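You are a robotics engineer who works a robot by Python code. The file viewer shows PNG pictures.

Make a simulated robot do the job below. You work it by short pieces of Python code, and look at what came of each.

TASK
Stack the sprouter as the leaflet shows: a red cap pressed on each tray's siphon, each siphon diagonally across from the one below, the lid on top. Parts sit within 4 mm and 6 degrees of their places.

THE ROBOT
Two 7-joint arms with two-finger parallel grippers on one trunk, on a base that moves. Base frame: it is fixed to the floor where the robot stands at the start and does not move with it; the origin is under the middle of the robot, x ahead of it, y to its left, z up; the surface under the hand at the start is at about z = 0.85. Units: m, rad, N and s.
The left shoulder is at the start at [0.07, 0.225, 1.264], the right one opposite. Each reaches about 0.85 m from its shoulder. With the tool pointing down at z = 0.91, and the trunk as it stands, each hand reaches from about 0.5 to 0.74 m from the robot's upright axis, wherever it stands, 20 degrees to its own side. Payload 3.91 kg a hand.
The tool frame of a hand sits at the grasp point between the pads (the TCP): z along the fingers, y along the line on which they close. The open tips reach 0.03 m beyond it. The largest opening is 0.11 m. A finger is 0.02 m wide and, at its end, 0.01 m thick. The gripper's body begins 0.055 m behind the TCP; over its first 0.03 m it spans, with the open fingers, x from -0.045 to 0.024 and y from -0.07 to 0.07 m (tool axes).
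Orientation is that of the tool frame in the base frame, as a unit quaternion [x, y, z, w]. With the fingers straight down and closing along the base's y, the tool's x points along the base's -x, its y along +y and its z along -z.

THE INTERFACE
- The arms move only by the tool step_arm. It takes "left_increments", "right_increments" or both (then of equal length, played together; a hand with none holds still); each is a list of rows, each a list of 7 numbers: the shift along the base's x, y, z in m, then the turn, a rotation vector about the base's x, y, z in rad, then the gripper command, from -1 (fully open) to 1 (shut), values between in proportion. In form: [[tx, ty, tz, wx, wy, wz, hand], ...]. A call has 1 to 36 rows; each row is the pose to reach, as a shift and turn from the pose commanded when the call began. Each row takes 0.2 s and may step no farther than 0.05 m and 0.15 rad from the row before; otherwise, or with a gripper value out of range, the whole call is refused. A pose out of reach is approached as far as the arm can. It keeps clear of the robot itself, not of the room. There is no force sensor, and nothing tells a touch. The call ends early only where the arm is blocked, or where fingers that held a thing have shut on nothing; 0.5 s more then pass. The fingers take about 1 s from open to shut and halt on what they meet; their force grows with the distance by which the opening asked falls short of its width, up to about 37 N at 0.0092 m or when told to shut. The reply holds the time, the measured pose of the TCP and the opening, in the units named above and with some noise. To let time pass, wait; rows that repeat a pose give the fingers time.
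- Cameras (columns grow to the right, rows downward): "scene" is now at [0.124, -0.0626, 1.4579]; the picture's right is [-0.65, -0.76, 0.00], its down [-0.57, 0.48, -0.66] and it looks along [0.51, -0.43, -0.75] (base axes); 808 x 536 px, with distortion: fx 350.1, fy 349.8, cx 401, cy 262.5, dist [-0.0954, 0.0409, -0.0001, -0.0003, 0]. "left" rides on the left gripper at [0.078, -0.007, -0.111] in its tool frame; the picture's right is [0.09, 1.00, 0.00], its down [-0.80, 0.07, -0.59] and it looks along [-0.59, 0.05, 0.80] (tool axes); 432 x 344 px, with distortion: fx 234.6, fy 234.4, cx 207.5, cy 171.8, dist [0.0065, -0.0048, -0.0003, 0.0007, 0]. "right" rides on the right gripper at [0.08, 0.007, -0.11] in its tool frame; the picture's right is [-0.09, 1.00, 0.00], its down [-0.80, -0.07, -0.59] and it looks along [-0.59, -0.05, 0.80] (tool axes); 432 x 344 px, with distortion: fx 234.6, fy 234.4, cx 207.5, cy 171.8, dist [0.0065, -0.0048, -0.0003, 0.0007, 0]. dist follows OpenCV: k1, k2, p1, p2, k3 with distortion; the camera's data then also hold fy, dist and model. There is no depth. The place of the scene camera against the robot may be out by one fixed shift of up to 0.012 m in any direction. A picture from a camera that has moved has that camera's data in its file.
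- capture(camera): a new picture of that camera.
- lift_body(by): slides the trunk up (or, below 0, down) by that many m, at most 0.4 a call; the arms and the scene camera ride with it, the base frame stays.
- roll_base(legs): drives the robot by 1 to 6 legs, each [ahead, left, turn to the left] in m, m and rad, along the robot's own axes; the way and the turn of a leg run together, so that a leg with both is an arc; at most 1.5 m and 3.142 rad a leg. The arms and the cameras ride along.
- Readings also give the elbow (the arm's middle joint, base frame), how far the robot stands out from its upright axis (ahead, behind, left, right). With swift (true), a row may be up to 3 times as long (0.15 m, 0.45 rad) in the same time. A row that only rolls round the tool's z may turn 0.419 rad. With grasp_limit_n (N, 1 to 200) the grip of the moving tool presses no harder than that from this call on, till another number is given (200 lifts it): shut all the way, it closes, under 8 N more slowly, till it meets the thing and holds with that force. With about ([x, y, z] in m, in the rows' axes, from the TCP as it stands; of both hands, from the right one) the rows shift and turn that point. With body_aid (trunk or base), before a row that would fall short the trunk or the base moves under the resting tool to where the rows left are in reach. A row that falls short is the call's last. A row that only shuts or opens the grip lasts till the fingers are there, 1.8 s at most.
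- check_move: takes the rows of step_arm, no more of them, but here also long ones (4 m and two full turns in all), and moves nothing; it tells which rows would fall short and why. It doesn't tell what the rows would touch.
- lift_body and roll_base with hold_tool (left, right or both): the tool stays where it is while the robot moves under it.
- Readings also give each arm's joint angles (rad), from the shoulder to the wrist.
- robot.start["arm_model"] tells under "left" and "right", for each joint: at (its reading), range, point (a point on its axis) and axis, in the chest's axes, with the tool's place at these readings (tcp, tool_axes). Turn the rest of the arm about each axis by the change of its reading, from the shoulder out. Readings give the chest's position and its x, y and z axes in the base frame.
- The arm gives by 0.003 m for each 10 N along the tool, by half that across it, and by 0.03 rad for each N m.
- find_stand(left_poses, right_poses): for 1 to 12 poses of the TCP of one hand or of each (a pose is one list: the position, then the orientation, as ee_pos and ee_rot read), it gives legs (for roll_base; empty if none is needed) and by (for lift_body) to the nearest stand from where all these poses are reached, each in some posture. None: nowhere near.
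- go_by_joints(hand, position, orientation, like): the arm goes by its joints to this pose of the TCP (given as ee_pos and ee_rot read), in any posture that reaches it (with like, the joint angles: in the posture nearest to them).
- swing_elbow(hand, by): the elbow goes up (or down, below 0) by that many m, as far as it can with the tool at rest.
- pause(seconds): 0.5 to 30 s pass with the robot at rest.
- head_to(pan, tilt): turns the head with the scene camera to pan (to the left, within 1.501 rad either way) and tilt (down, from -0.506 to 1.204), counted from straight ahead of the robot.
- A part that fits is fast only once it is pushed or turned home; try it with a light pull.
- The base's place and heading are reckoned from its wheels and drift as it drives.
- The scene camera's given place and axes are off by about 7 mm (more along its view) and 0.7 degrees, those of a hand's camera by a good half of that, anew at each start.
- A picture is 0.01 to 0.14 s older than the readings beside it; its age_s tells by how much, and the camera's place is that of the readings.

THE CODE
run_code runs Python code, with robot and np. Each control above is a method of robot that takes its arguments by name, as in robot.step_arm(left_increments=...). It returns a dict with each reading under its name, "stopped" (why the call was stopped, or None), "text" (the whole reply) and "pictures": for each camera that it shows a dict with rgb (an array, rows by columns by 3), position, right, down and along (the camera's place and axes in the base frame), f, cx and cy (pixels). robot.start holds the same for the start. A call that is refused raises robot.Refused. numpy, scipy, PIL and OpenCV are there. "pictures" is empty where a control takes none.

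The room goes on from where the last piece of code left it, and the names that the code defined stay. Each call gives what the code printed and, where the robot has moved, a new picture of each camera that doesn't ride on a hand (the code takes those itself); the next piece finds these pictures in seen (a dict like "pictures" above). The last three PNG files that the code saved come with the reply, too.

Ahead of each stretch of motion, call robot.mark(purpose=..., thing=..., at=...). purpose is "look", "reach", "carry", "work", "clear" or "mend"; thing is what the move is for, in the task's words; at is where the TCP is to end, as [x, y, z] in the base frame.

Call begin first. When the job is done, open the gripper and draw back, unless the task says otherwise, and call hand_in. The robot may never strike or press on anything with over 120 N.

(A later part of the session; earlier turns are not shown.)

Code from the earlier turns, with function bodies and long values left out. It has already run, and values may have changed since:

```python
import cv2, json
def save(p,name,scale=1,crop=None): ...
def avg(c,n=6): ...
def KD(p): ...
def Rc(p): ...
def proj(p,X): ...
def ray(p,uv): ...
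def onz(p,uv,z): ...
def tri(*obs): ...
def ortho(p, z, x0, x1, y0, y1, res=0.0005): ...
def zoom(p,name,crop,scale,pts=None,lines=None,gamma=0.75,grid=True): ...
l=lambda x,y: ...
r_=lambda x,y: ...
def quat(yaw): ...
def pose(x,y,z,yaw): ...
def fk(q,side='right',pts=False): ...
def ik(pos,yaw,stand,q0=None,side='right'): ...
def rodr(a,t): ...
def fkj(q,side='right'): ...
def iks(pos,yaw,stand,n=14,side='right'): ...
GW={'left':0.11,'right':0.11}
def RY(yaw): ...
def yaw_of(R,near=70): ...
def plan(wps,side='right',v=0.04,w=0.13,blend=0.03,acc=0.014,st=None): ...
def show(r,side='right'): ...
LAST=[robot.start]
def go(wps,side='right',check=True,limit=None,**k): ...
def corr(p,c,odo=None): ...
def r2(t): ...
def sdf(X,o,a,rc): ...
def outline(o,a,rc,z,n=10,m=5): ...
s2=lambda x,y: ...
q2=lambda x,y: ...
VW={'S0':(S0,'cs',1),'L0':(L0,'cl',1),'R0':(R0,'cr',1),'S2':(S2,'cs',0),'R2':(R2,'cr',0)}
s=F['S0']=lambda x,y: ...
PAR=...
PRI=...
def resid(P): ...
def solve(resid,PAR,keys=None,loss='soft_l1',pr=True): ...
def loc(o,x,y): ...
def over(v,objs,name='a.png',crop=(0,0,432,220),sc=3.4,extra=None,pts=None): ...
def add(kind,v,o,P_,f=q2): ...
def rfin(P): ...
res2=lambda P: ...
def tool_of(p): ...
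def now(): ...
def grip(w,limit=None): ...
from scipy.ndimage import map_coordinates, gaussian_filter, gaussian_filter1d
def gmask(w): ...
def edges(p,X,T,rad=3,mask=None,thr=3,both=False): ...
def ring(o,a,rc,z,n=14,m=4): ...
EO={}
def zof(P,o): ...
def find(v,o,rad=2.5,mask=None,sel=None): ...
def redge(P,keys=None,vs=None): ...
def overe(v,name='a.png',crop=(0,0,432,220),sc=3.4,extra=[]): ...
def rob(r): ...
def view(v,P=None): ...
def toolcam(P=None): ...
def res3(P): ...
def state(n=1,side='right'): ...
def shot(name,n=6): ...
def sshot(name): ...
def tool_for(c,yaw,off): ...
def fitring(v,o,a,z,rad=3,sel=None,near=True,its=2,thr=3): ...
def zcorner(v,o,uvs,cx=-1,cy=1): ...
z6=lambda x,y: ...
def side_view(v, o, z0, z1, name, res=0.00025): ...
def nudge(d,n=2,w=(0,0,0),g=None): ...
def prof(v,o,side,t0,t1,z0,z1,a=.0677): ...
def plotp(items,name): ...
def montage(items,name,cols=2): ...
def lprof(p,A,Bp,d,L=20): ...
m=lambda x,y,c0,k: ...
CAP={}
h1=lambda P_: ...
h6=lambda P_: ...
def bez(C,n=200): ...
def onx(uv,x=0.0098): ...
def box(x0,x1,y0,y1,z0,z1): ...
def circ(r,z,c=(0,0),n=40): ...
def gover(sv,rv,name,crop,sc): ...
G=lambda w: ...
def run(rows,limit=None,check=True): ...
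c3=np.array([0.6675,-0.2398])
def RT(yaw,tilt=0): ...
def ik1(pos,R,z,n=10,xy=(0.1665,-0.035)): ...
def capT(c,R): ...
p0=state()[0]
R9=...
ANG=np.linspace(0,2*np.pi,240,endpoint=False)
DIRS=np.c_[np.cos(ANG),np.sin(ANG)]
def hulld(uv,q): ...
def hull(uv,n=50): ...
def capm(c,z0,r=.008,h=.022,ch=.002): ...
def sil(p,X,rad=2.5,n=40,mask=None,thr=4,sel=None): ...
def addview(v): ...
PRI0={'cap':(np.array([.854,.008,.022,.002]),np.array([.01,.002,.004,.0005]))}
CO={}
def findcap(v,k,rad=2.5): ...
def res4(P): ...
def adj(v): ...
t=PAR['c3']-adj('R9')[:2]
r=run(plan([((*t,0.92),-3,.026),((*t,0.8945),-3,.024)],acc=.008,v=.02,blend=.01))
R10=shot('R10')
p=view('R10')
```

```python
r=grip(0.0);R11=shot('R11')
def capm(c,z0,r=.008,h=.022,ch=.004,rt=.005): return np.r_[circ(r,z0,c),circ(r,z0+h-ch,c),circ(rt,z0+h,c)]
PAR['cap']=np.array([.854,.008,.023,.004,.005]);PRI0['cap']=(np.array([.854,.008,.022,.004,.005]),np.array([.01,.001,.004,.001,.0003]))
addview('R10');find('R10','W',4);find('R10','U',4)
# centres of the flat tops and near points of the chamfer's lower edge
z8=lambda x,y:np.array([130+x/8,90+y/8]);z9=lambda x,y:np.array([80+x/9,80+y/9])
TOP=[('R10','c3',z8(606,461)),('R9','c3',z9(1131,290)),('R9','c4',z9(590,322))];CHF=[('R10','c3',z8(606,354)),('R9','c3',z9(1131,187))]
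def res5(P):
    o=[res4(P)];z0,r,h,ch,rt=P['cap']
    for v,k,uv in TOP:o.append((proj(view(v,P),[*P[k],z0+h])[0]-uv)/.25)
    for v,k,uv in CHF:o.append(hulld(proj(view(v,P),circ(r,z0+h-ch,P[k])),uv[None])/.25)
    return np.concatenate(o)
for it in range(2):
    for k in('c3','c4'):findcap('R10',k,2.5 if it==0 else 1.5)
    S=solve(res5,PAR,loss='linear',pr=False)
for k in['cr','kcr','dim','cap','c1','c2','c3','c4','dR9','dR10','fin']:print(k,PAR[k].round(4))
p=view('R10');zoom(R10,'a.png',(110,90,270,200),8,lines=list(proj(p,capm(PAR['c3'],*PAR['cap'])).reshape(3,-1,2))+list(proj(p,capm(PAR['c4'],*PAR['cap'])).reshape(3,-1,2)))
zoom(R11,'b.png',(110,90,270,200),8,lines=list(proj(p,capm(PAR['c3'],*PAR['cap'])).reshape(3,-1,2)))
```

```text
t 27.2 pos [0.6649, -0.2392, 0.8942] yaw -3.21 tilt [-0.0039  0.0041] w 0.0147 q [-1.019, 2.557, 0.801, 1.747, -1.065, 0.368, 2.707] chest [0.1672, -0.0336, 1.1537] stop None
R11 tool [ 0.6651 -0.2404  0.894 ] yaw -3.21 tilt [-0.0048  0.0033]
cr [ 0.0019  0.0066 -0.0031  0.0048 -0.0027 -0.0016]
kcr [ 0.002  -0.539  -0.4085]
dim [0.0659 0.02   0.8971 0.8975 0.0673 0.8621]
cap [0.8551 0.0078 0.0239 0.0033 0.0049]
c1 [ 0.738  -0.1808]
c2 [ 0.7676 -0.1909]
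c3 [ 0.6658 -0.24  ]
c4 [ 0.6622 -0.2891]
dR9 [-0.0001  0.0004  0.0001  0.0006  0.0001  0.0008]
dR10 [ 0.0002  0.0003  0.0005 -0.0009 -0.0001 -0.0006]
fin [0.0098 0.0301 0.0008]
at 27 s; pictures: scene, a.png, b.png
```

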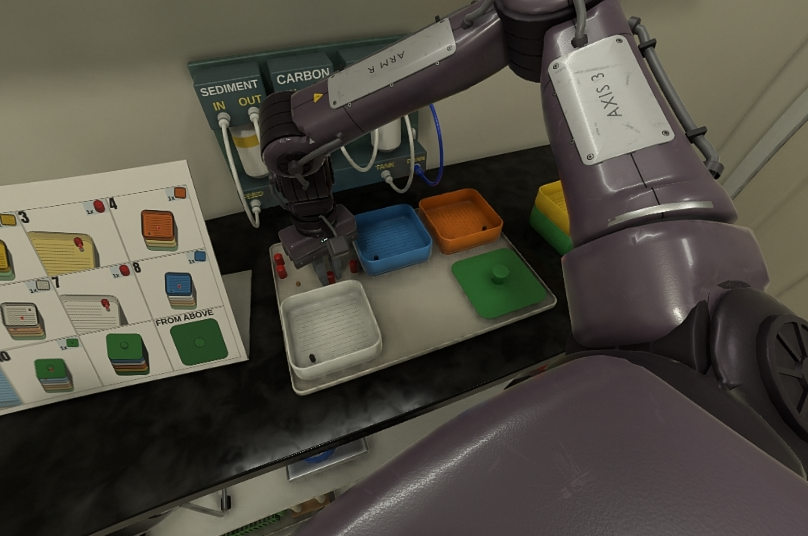

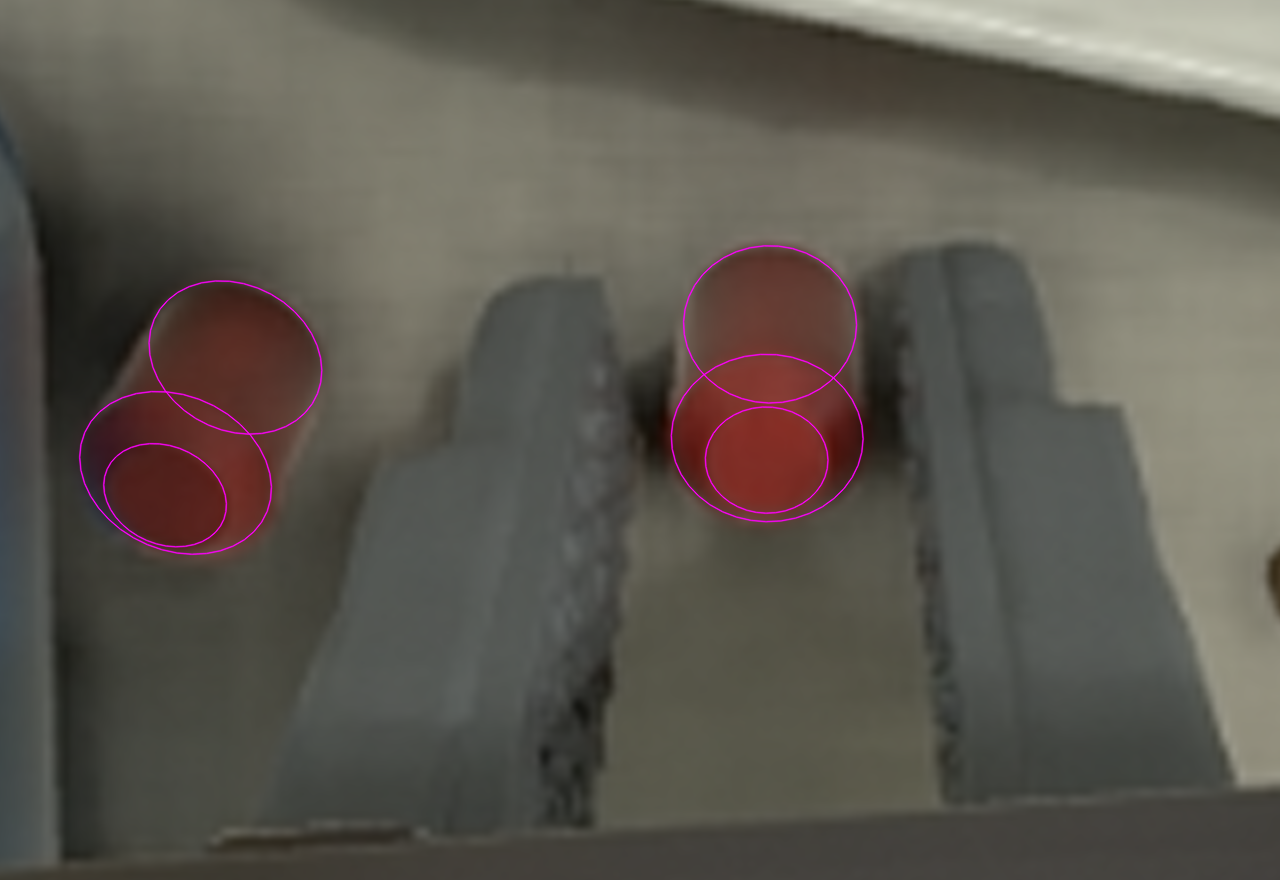

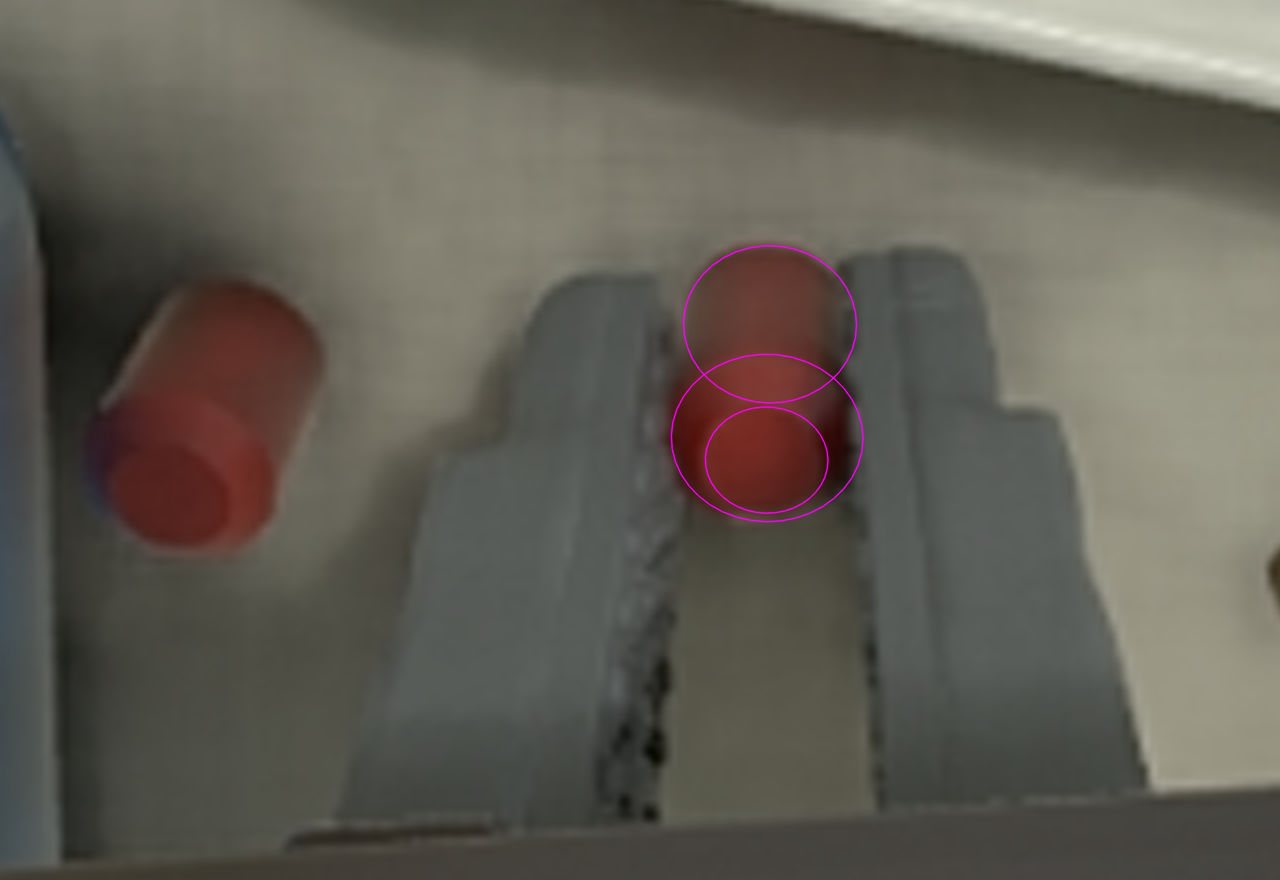

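```python
def intool(v,X):
    a=view(v);c=toolcam();return c['position']+Rc(c)@((np.array(X)-a['position'])@Rc(a))
def toworld(v,x):
    a=view(v);c=toolcam();return a['position']+((np.array(x)-c['position'])@Rc(c))@Rc(a).T
CB=intool('R10',[*PAR['c3'],PAR['cap'][0]]);print(CB)
p0=state()[0];sp=loc('B',.038,-.038)
robot.mark(purpose='carry',thing='red cap',at=[*map(float,sp),0.987])
r=run(plan([((p0[0],p0[1],0.965),-3,0),((*(sp+[.03,.1]),1.005),-15,0),((*sp,0.99),-15,0)],v=.048))
R12=shot('R12');S12=sshot('S12')
p=view('R12');zoom(R12,'a.png',(0,0,432,220),3.4);zoom(R12,'b.png',(130,60,290,170),8,lines=list(proj(toolcam(),capm(CB[:2],-CB[2],*PAR['cap'][1:])*[1,1,-1]).reshape(3,-1,2))+[proj(p,circ(.004,z,sp)) for z in(.903,.918)])
```

```text
[-0.00039205  0.0004215   0.03876807]
16 rows; check: every row is in reach
t 31.6 pos [0.4906, -0.7411, 0.9893] yaw -14.59 tilt [ 0.002  -0.0003] w 0.0147 q [-0.234, 2.168, -0.482, 1.159, -1.093, 0.824, 1.546] chest [0.1661, -0.0361, 1.1536] stop None
R12 tool [ 0.4899 -0.7419  0.9893] yaw -14.60 tilt [0.0018 0.001 ]
at 32 s; pictures: scene, a.png, b.png
```

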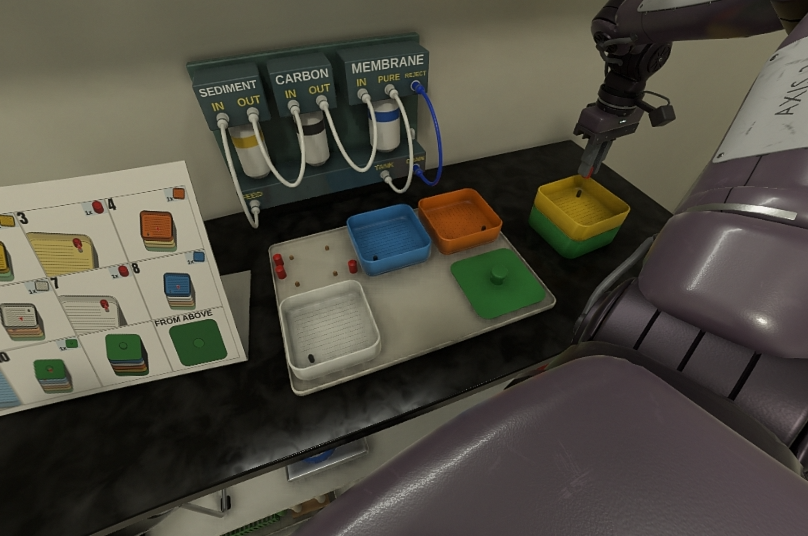

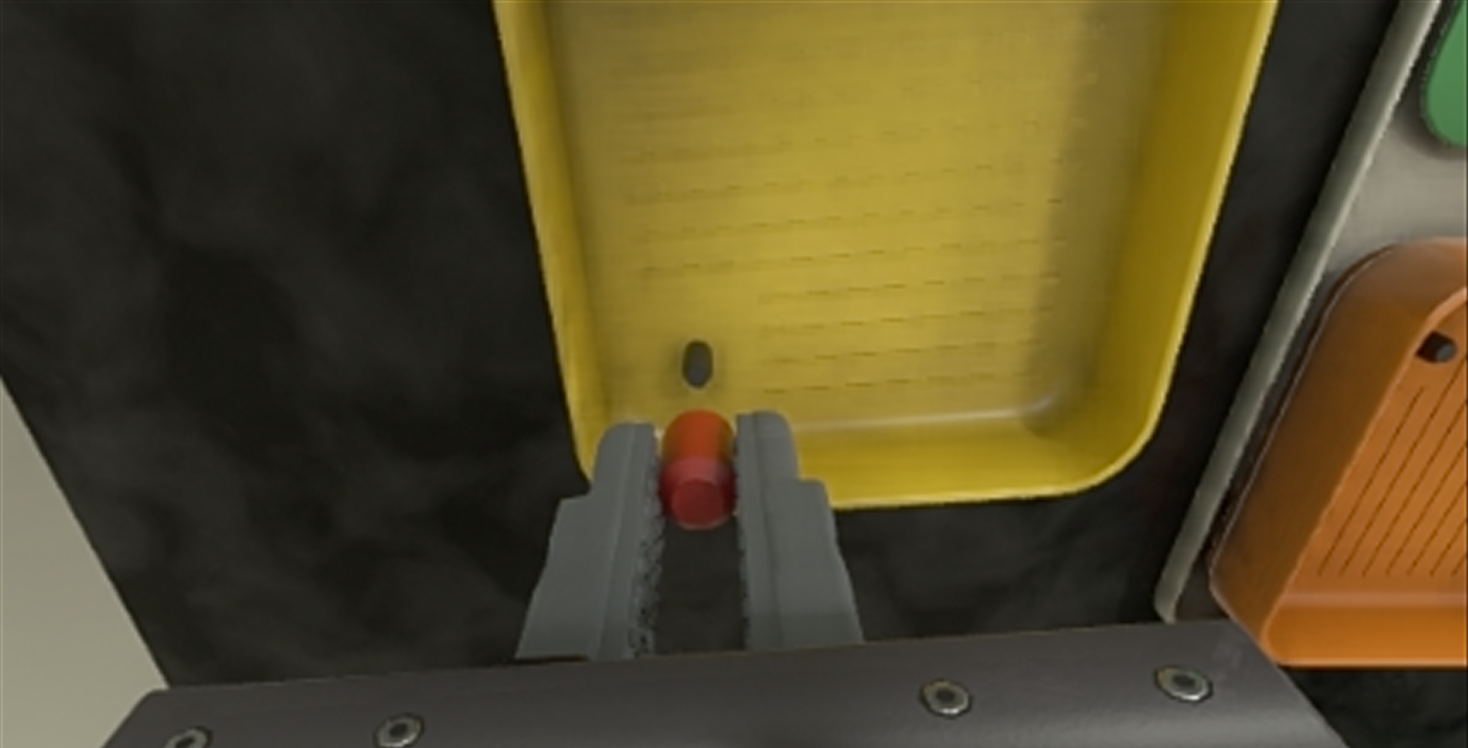

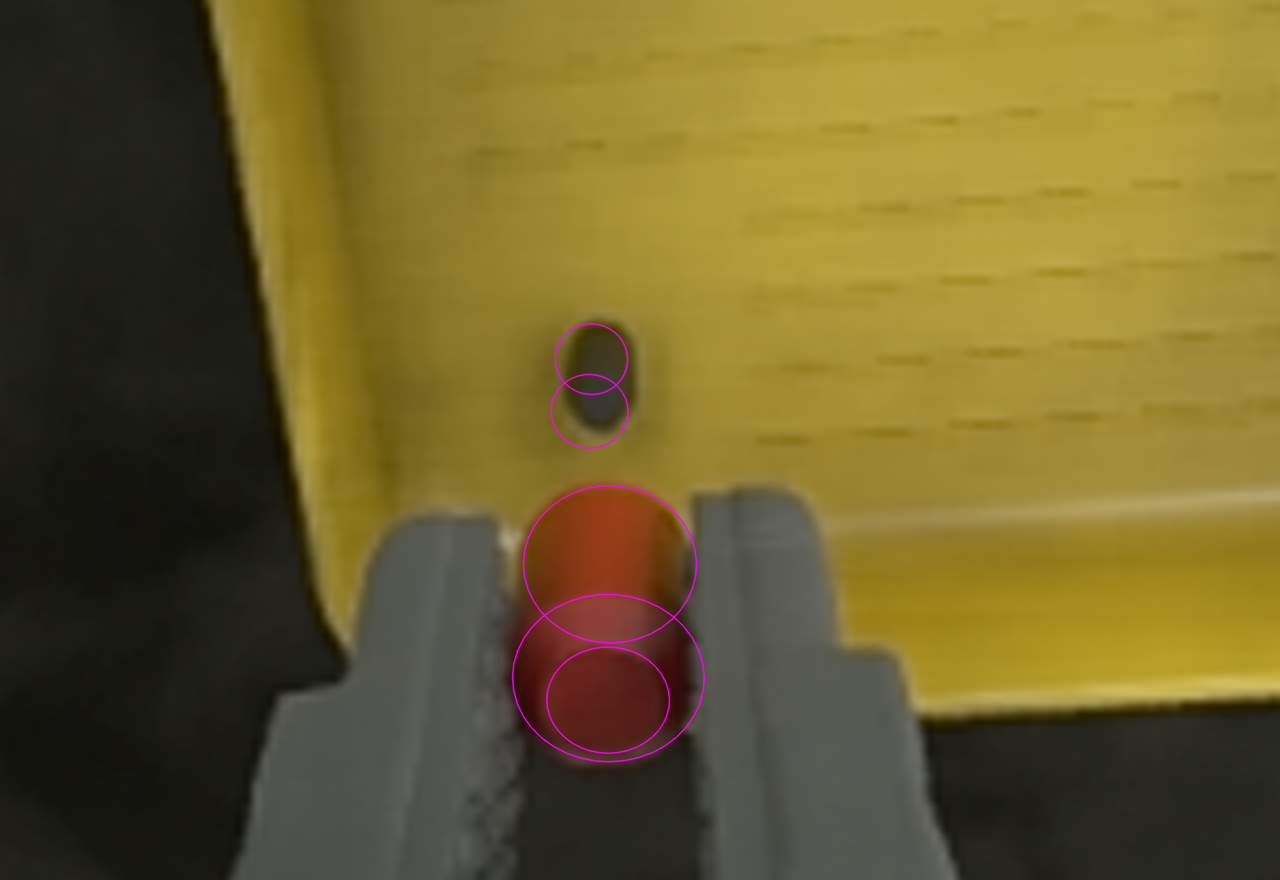

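```python
PAR['Y1']=PAR['B'].copy();PAR['zY1']=np.array([.9365]);addview('R12');addview('S12')
PAR['sip']=np.array([.038,.033,.004,.014,.002,.0028]);PRI0['sip']=(PAR['sip'].copy(),np.array([.003,.005,.001,.004,.0007,.0003]))
SG={'Y':(1,1),'O':(-1,-1),'U':(-1,1),'W':(-1,1),'Y1':(1,-1),'O1':(-1,1),'W1':(1,-1),'U1':(-1,1)}
def sipc(P,o):return P[o][:2]+r2(P[o][2])@(np.array(SG[o])*P['sip'][0])
def sipm(P,o):s_=P['sip'];return capm(sipc(P,o),zof(P,o)-s_[1],*s_[2:])
SO={}
def findsip(v,o,rad=2.5):
    p=view(v);SO[v,o]=sil(p,sipm(PAR,o),rad,24 if 'w' in p else 12)
def res6(P):
    vs={v:view(v,P) for v in {v for v,k in SO}}
    return np.concatenate([res5(P)]+[.7*rob(hulld(proj(vs[v],sipm(P,o)),e)/.35) for (v,o),e in SO.items() if len(e)])
import time
for it in range(2):
    t0=time.time()
    find('R12','Y1',3 if it==0 else 1.5);find('R12','O',2);find('S12','Y1',1.5)
    for o in'OUWD':find('S12',o,1.5)
    for v,o in(('R3','Y'),('R4','Y'),('R2','Y'),('R2','W'),('R2','O'),('R9','U'),('R10','U'),('R12','Y1'),('S12','Y1'),('S12','W'),('S2','Y')):findsip(v,o,3 if it==0 and v[0]=='R' else 1.5)
    S=solve(res6,PAR,loss='linear',pr=False);print(time.time()-t0)
for k in['cr','kcr','dim','th','cap','sip','Y1','zY1','B','dR12','dS12']:print(k,PAR[k].round(4))
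p=view('R12');zoom(R12,'a.png',(170,85,240,165),12,lines=list(proj(p,sipm(PAR,'Y1')).reshape(3,-1,2)));overe('R12','b.png');zoom(S12,'c.png',(520,150,640,265),8)
```

```text
21.78391170501709
18.652748584747314
cr [ 0.0018  0.0066 -0.0032  0.0043 -0.0019 -0.0014]
kcr [ 0.0029 -0.5047 -0.2918]
dim [0.0657 0.0199 0.8973 0.898  0.0671 0.8623]
th [0.003]
cap [0.855  0.0078 0.0239 0.0033 0.0049]
sip [0.038  0.0333 0.0038 0.0146 0.0025 0.0029]
Y1 [  0.4621  -0.6956 -15.5594]
zY1 [0.9355]
B [  0.4618  -0.6956 -15.5037]
dR12 [-0.0004  0.0004 -0.0004 -0.0007 -0.      0.0007]
dS12 [-0.0001  0.      0.      0.0003 -0.0002 -0.    ]
at 32 s; pictures: a.png, b.png, c.png
```

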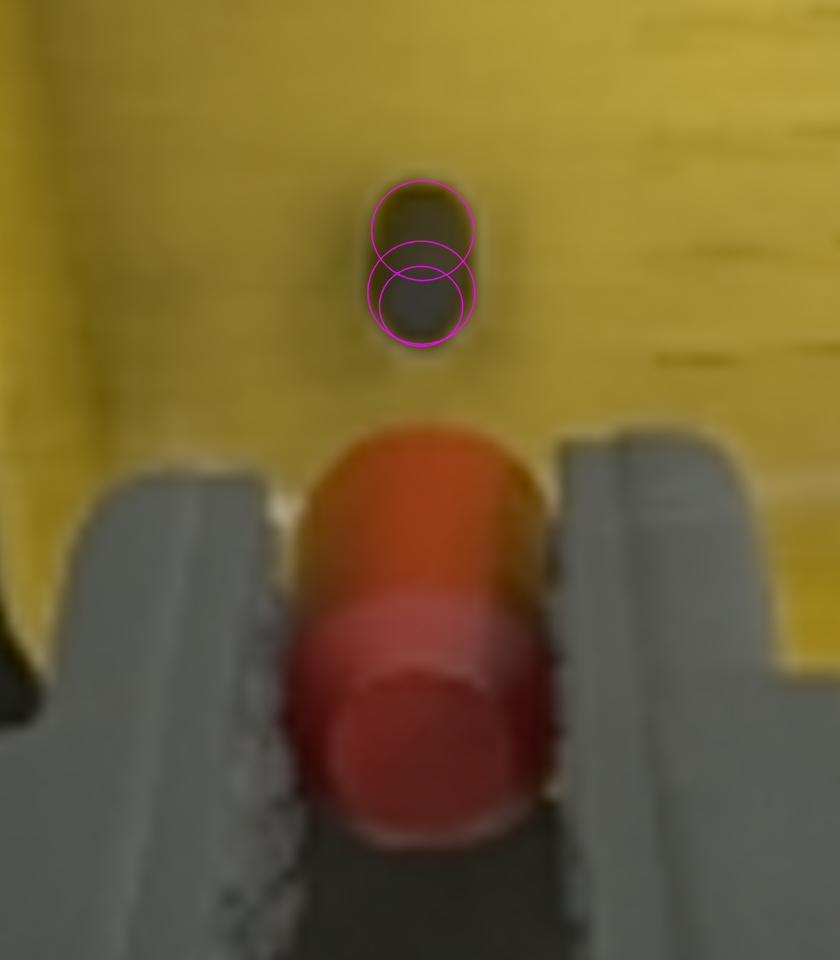

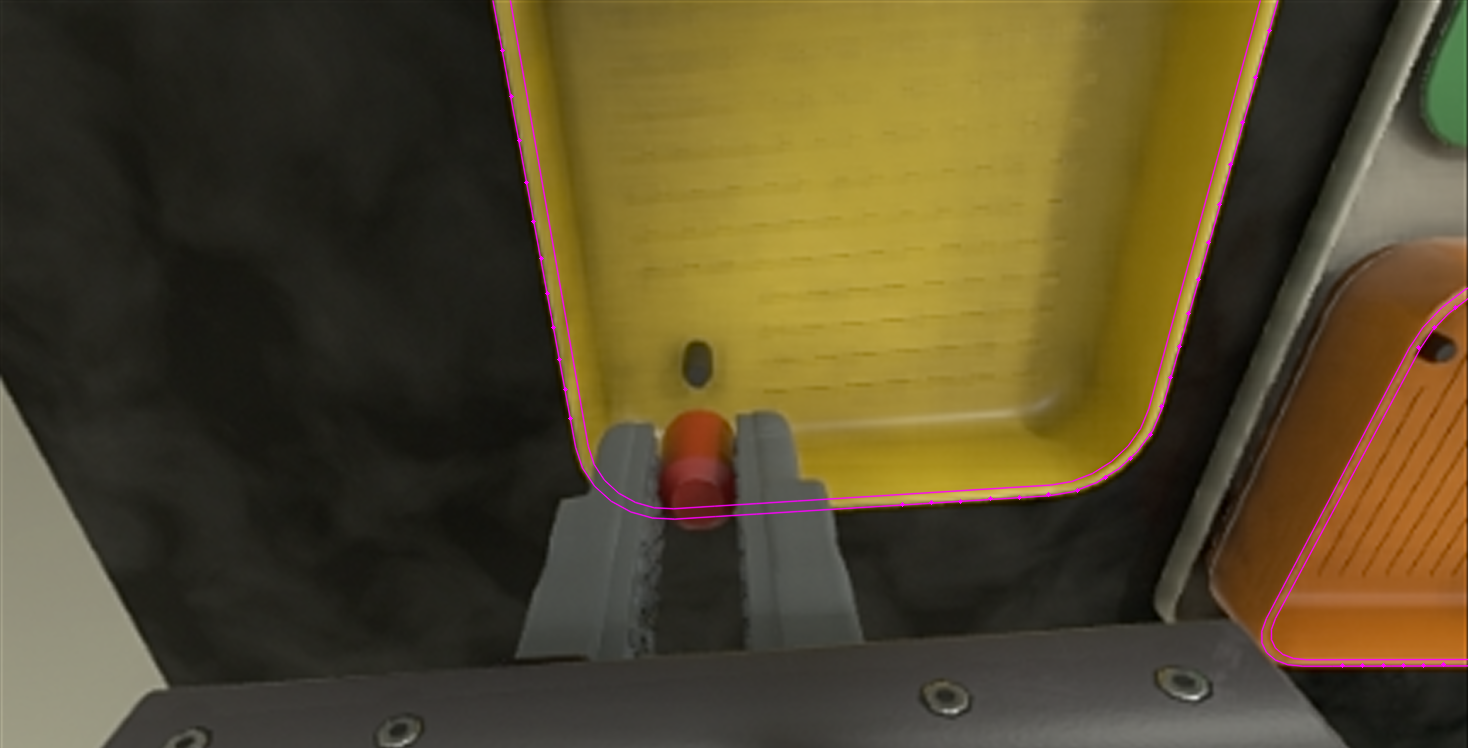

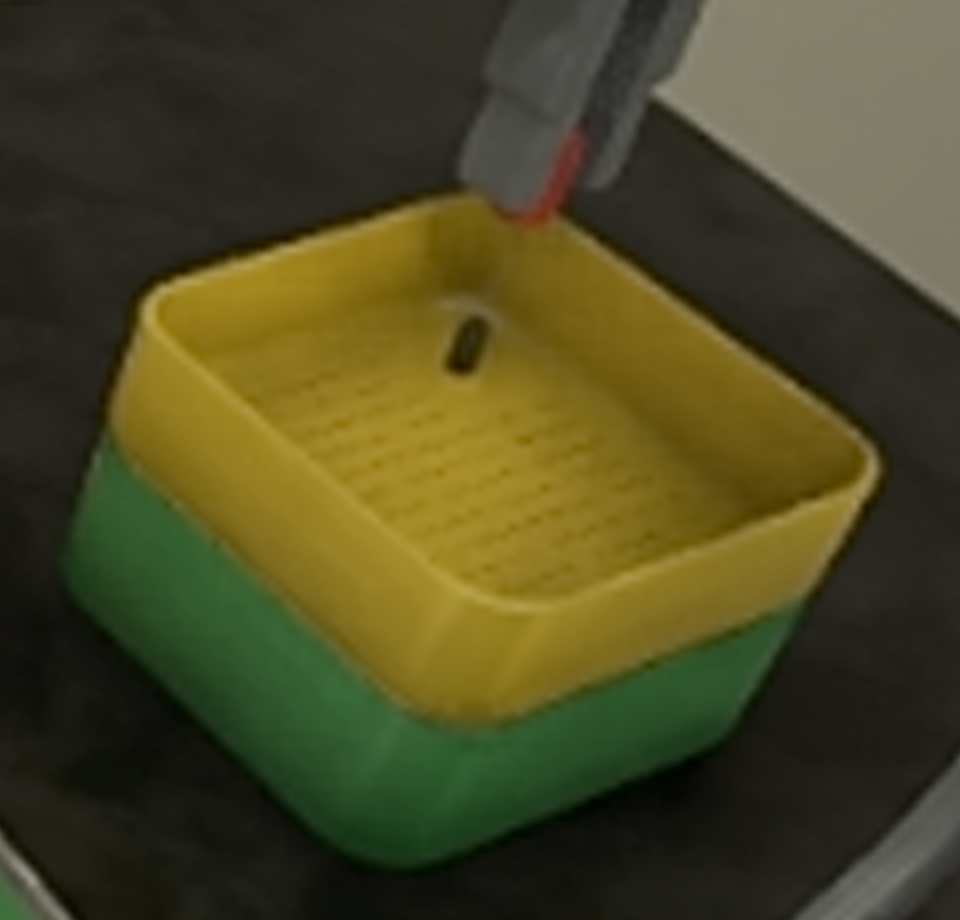

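```python
CB=intool('R10',[*PAR['c3'],PAR['cap'][0]]);CB[1]=0;print(CB)
cb=toworld('R12',CB);sp=sipc(PAR,'Y1');d=np.r_[sp,0.920]-cb;print(cb,sp,d)
def ease(d,fr,w=(0,0,0),g=None,lat=1.6):
    g=GW['right'] if g is None else g
    return run([[d[0]*min(1,f*lat),d[1]*min(1,f*lat),d[2]*f,*(np.array(w)*min(1,f*lat)),G(g)] for f in fr])
robot.mark(purpose='carry',thing='red cap',at=[*map(float,sp),0.959])
ease(d,[.2,.55,.85,1])
R13=shot('R13');S13=sshot('S13')
def local(v,objs,sips=(),rad=3,free=()):
    """refit only this view's small pose error (and the things in free) on rims and siphons"""
    addview(v)
    for it in range(2):
        for o in objs:find(v,o,rad if it==0 else 1.5)
        so={o:sil(view(v),sipm(PAR,o),rad if it==0 else 1.5,30,sel=sel) for o,sel in sips}
        f=lambda P:np.concatenate([P['d'+v]/PRI['d'+v]/[2,2,1,1,1,1],.5*rob(redge(P,[(v,o) for o in objs]))]+[.7*rob(hulld(proj(view(v,P),sipm(P,o)),e)/.35) for o,e in so.items() if len(e)])
        S=solve(f,PAR,['d'+v,*free],loss='linear',pr=False)
    print(v,'d',PAR['d'+v].round(4),'rms',np.sqrt(np.mean(S.fun**2)).round(2),len(S.fun))
local('R13',['Y1'],[('Y1',lambda q:q[1]<118.5)])
print('cap bottom - siphon',toworld('R13',CB)-np.r_[sp,.9168])
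p=view('R13');zoom(R13,'a.png',(170,85,240,165),12,lines=list(proj(p,sipm(PAR,'Y1')).reshape(3,-1,2)));overe('R13','b.png');zoom(S13,'c.png',(520,150,640,265),8)
```

```text
[-0.0003742   0.          0.03869069]
[ 0.49025949 -0.74233868  0.95126591] [ 0.48852258 -0.74242474] [-0.00173691 -0.00008606 -0.03126591]
4 rows; check: every row is in reach
t 32.8 pos [0.4866, -0.7427, 0.9578] yaw -15.17 tilt [ 0.004  -0.0005] w 0.0147 q [-0.234, 2.107, -0.475, 1.176, -1.065, 0.756, 1.574] chest [0.1663, -0.0362, 1.1536] stop None
R13 tool [ 0.4864 -0.7426  0.9579] yaw -15.11 tilt [0.0046 0.0003]
R13 d [ 0.0004  0.0007  0.0006 -0.0004 -0.0002 -0.0001] rms 0.3 42
cap bottom - siphon [-0.00071214 -0.00019341  0.00240144]
at 33 s; pictures: scene, a.png, b.png, c.png
```

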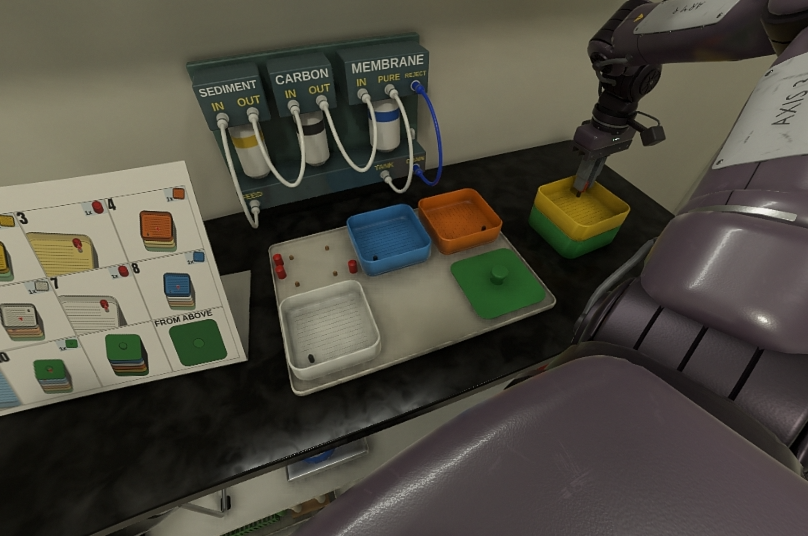

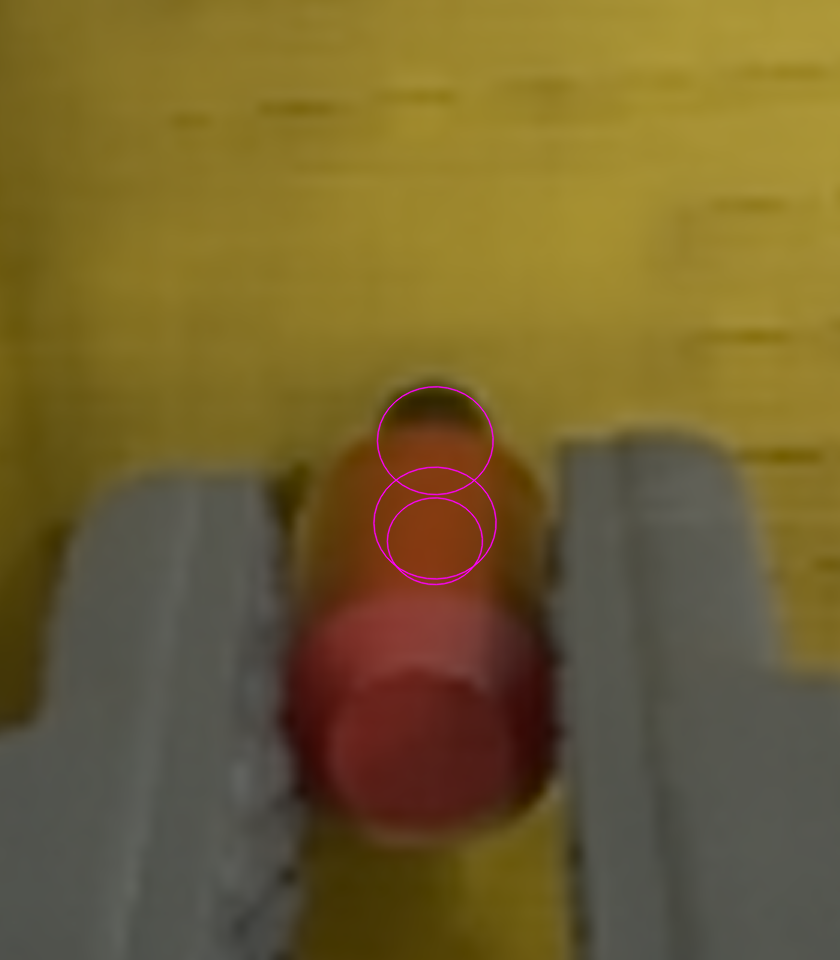

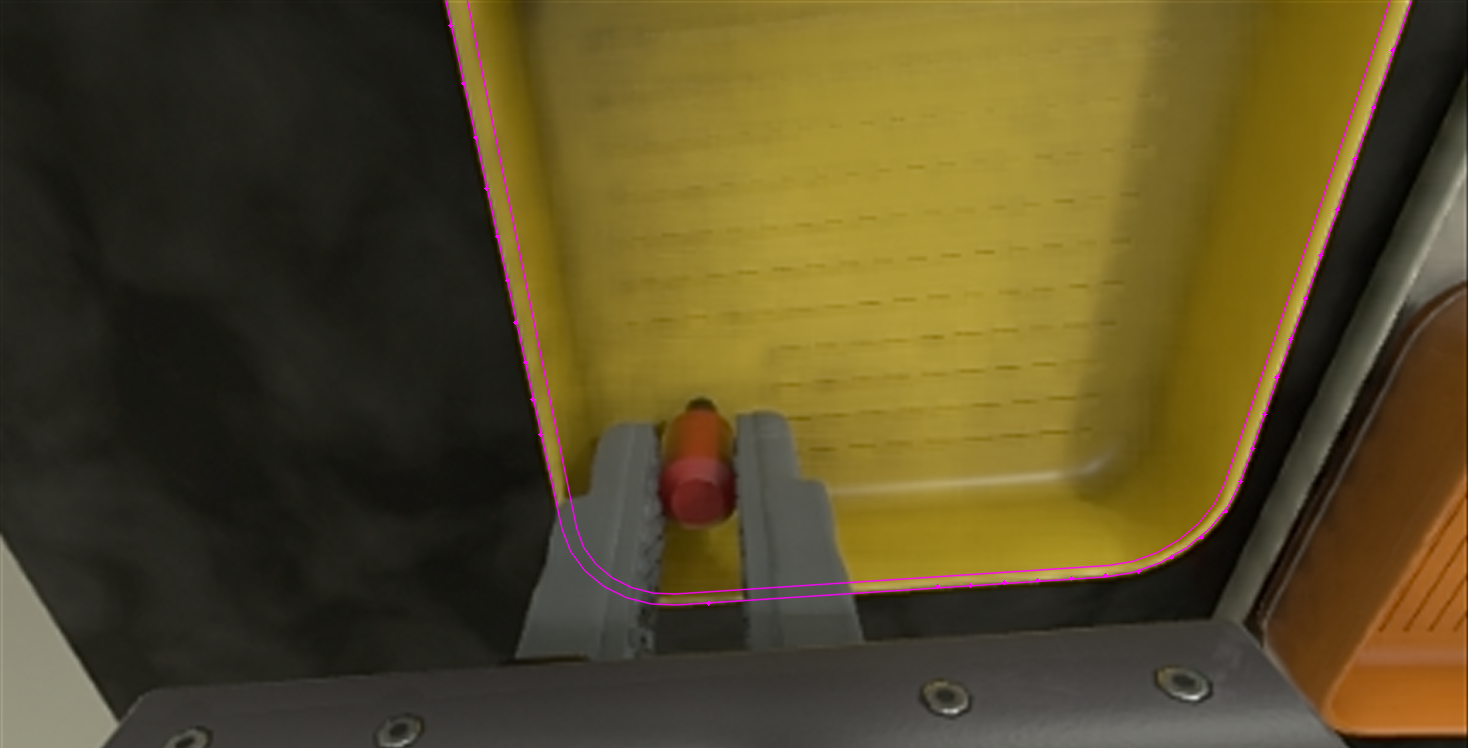

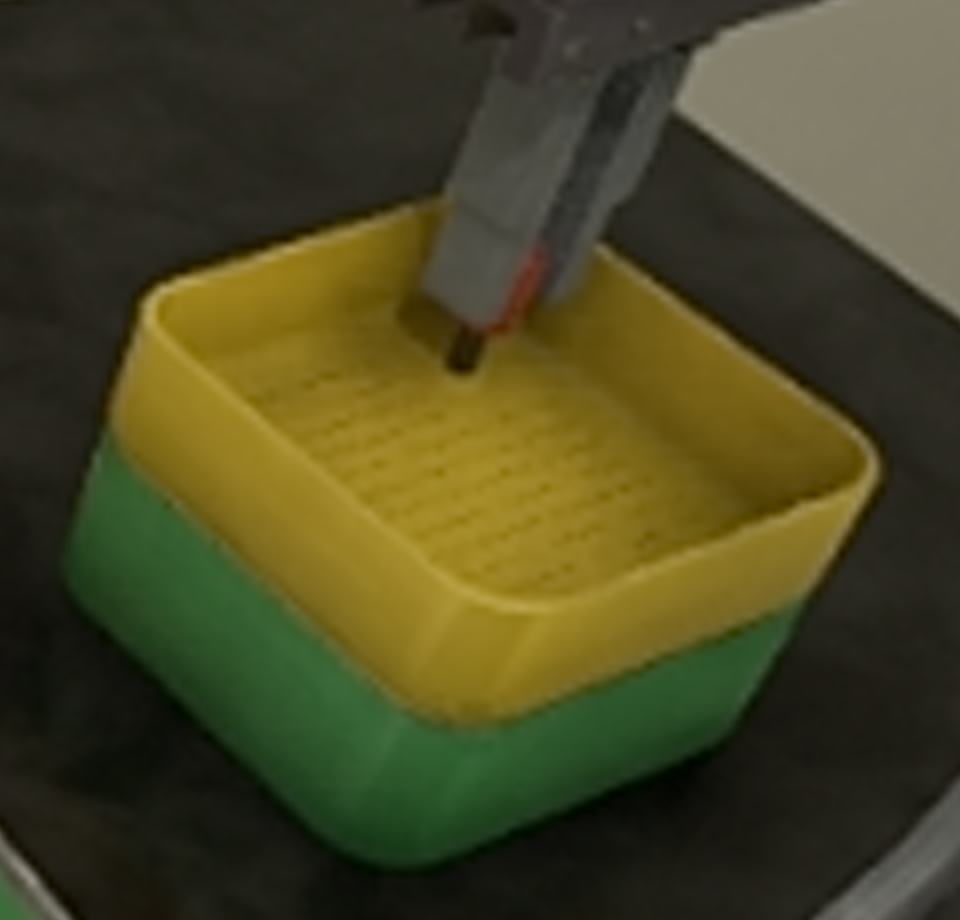

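```python
robot.mark(purpose='work',thing='red cap on the yellow tray siphon',at=[*map(float,sp),0.941])
z0=state()[0][2]
ease([.0006,.0002,-.009],[.2,.55,1],lat=5)
z1=state()[0][2];print('moved',z1-z0)
if z0-z1>0.0065:
    ease([0,0,-.014],[.35,.65,.85,1]);print('moved',state()[0][2]-z0)
R14=shot('R14');S14=sshot('S14');local('R14',['Y1'])
print('cap bottom - siphon foot',toworld('R14',CB)-np.r_[sp,.9022])
montage([(R13,(170,85,240,165),9),(R14,(170,85,240,165),9)],'a.png');zoom(S14,'c.png',(520,150,640,265),8)
```

```text
3 rows; check: every row is in reach
t 33.8 pos [0.4869, -0.7415, 0.9488] yaw -15.17 tilt [ 0.004  -0.0005] w 0.0147 q [-0.237, 2.089, -0.471, 1.182, -1.056, 0.738, 1.581] chest [0.1662, -0.0362, 1.1536] stop None
moved -0.008296467207359104
4 rows; check: every row is in reach
t 34.8 pos [0.4868, -0.7422, 0.9421] yaw -15.06 tilt [-0.0042 -0.0015] w 0.0147 q [-0.248, 2.072, -0.463, 1.18, -1.044, 0.716, 1.588] chest [0.1642, -0.0339, 1.1547] stop None
moved -0.016360192014600483
R14 tool [ 0.4866 -0.7421  0.9416] yaw -15.05 tilt [-0.0036 -0.0012]
R14 d [ 0.0003  0.0001  0.0003 -0.0002 -0.      0.0001] rms 0.18 26
cap bottom - siphon foot [-0.00111866  0.00027048  0.00054005]
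at 35 s; pictures: scene, a.png, c.png
```

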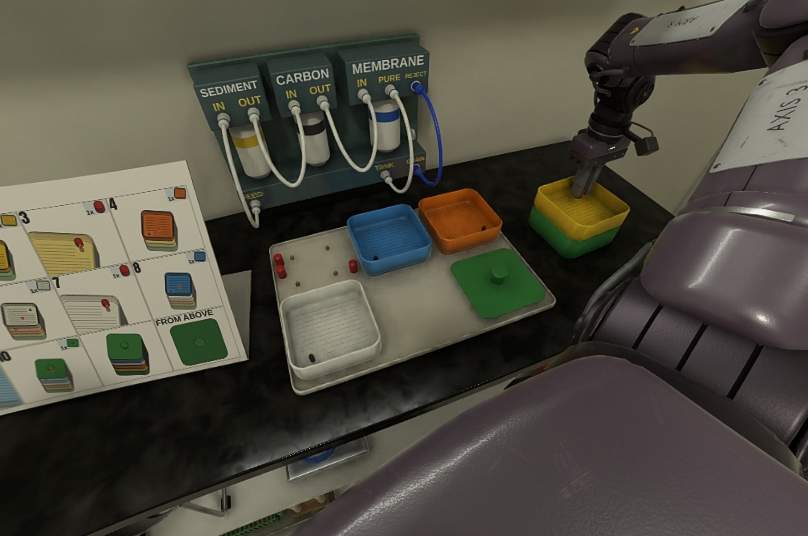

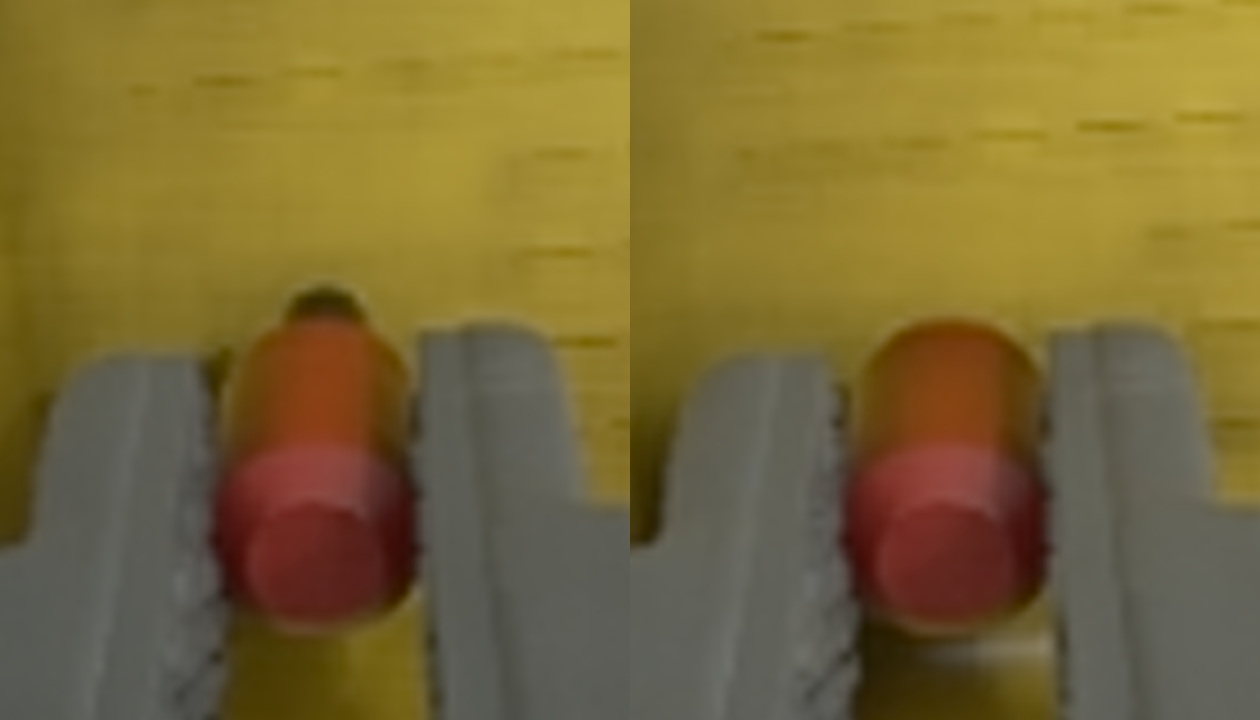

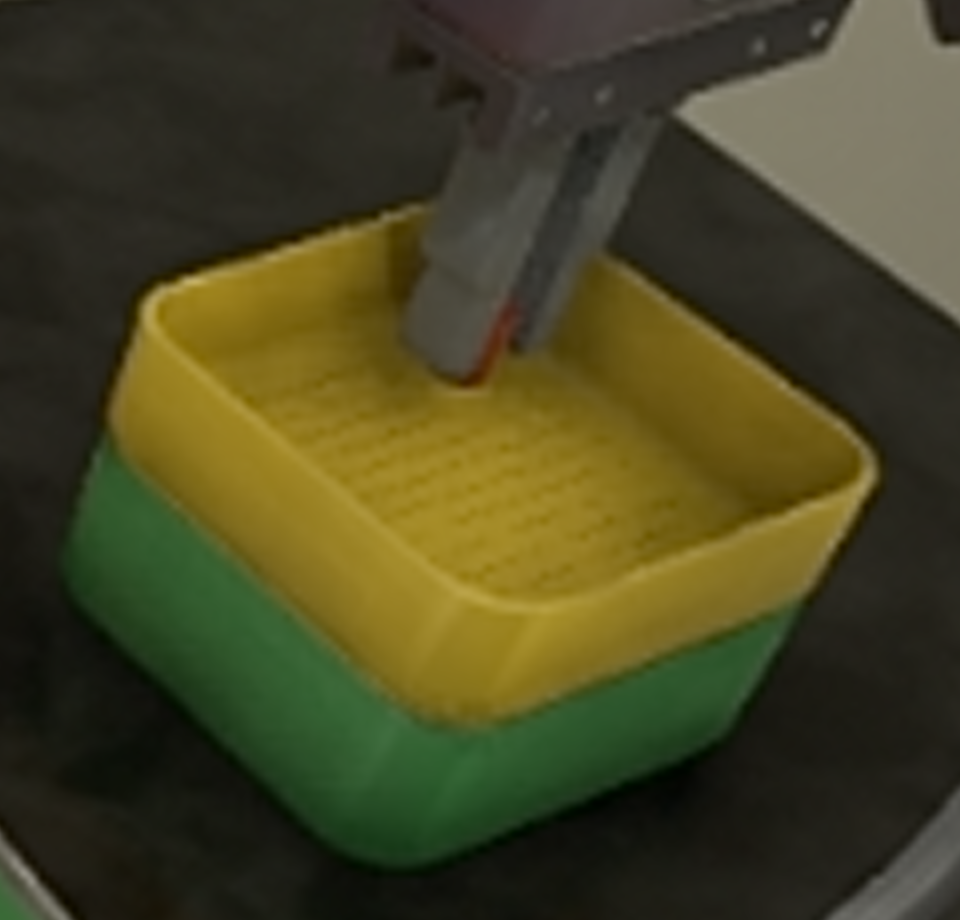

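```python
ease([0,0,.0095],[.6,1])
R15=shot('R15');S15=sshot('S15')
def flow(a,b,boxes):
    out=[]
    for x0,y0,x1,y1 in boxes:
        A=cv2.cvtColor(a['rgb'].astype(np.float32),cv2.COLOR_RGB2GRAY)[y0:y1,x0:x1];Bq=cv2.cvtColor(b['rgb'].astype(np.float32),cv2.COLOR_RGB2GRAY)[y0:y1,x0:x1]
        try:out.append(cv2.findTransformECC(A,Bq,np.eye(2,3,dtype=np.float32),cv2.MOTION_TRANSLATION)[1][:,2].round(2).tolist())
        except Exception as e:out.append(None)
    return out
def rim_in_tool(v,o,rad=5):
    """height and place of a tray's rim as this one view sees it"""
    keep={k:PAR[k].copy() for k in(o,'z'+o)}
    for it in range(2):
        find(v,o,rad if it==0 else 1.5);solve(lambda P:rob(redge(P,[(v,o)])),PAR,[o,'z'+o],loss='linear',pr=False)
    out=np.r_[PAR[o],PAR['z'+o]];print(v,o,out.round(4),'rim over siphon in tool',intool(v,[*sipc(PAR,o),out[3]]).round(4));PAR.update(keep);EO.pop((v,o));return out
rim_in_tool('R14','Y1');rim_in_tool('R15','Y1')
montage([(R14,(100,60,432,200),4),(R15,(100,60,432,200),4)],'a.png',1);montage([(S14,(520,150,640,265),6),(S15,(520,150,640,265),6)],'c.png')
```

```text
2 rows; check: every row is in reach
t 35.7 pos [0.4869, -0.7419, 0.9437] yaw -15.06 tilt [ 0.002  -0.0003] w 0.0147 q [-0.237, 2.079, -0.468, 1.182, -1.052, 0.726, 1.583] chest [0.1665, -0.0361, 1.1555] stop None
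R15 tool [ 0.4865 -0.7418  0.9441] yaw -15.06 tilt [0.0024 0.0001]
R14 Y1 [  0.4616  -0.6954 -15.5799   0.9356] rim over siphon in tool [-0.001  -0.0001  0.0058]
R15 Y1 [  0.4611  -0.6951 -15.6265   0.9387] rim over siphon in tool [-0.0009  0.0001  0.0054]
at 36 s; pictures: scene, a.png, c.png
```

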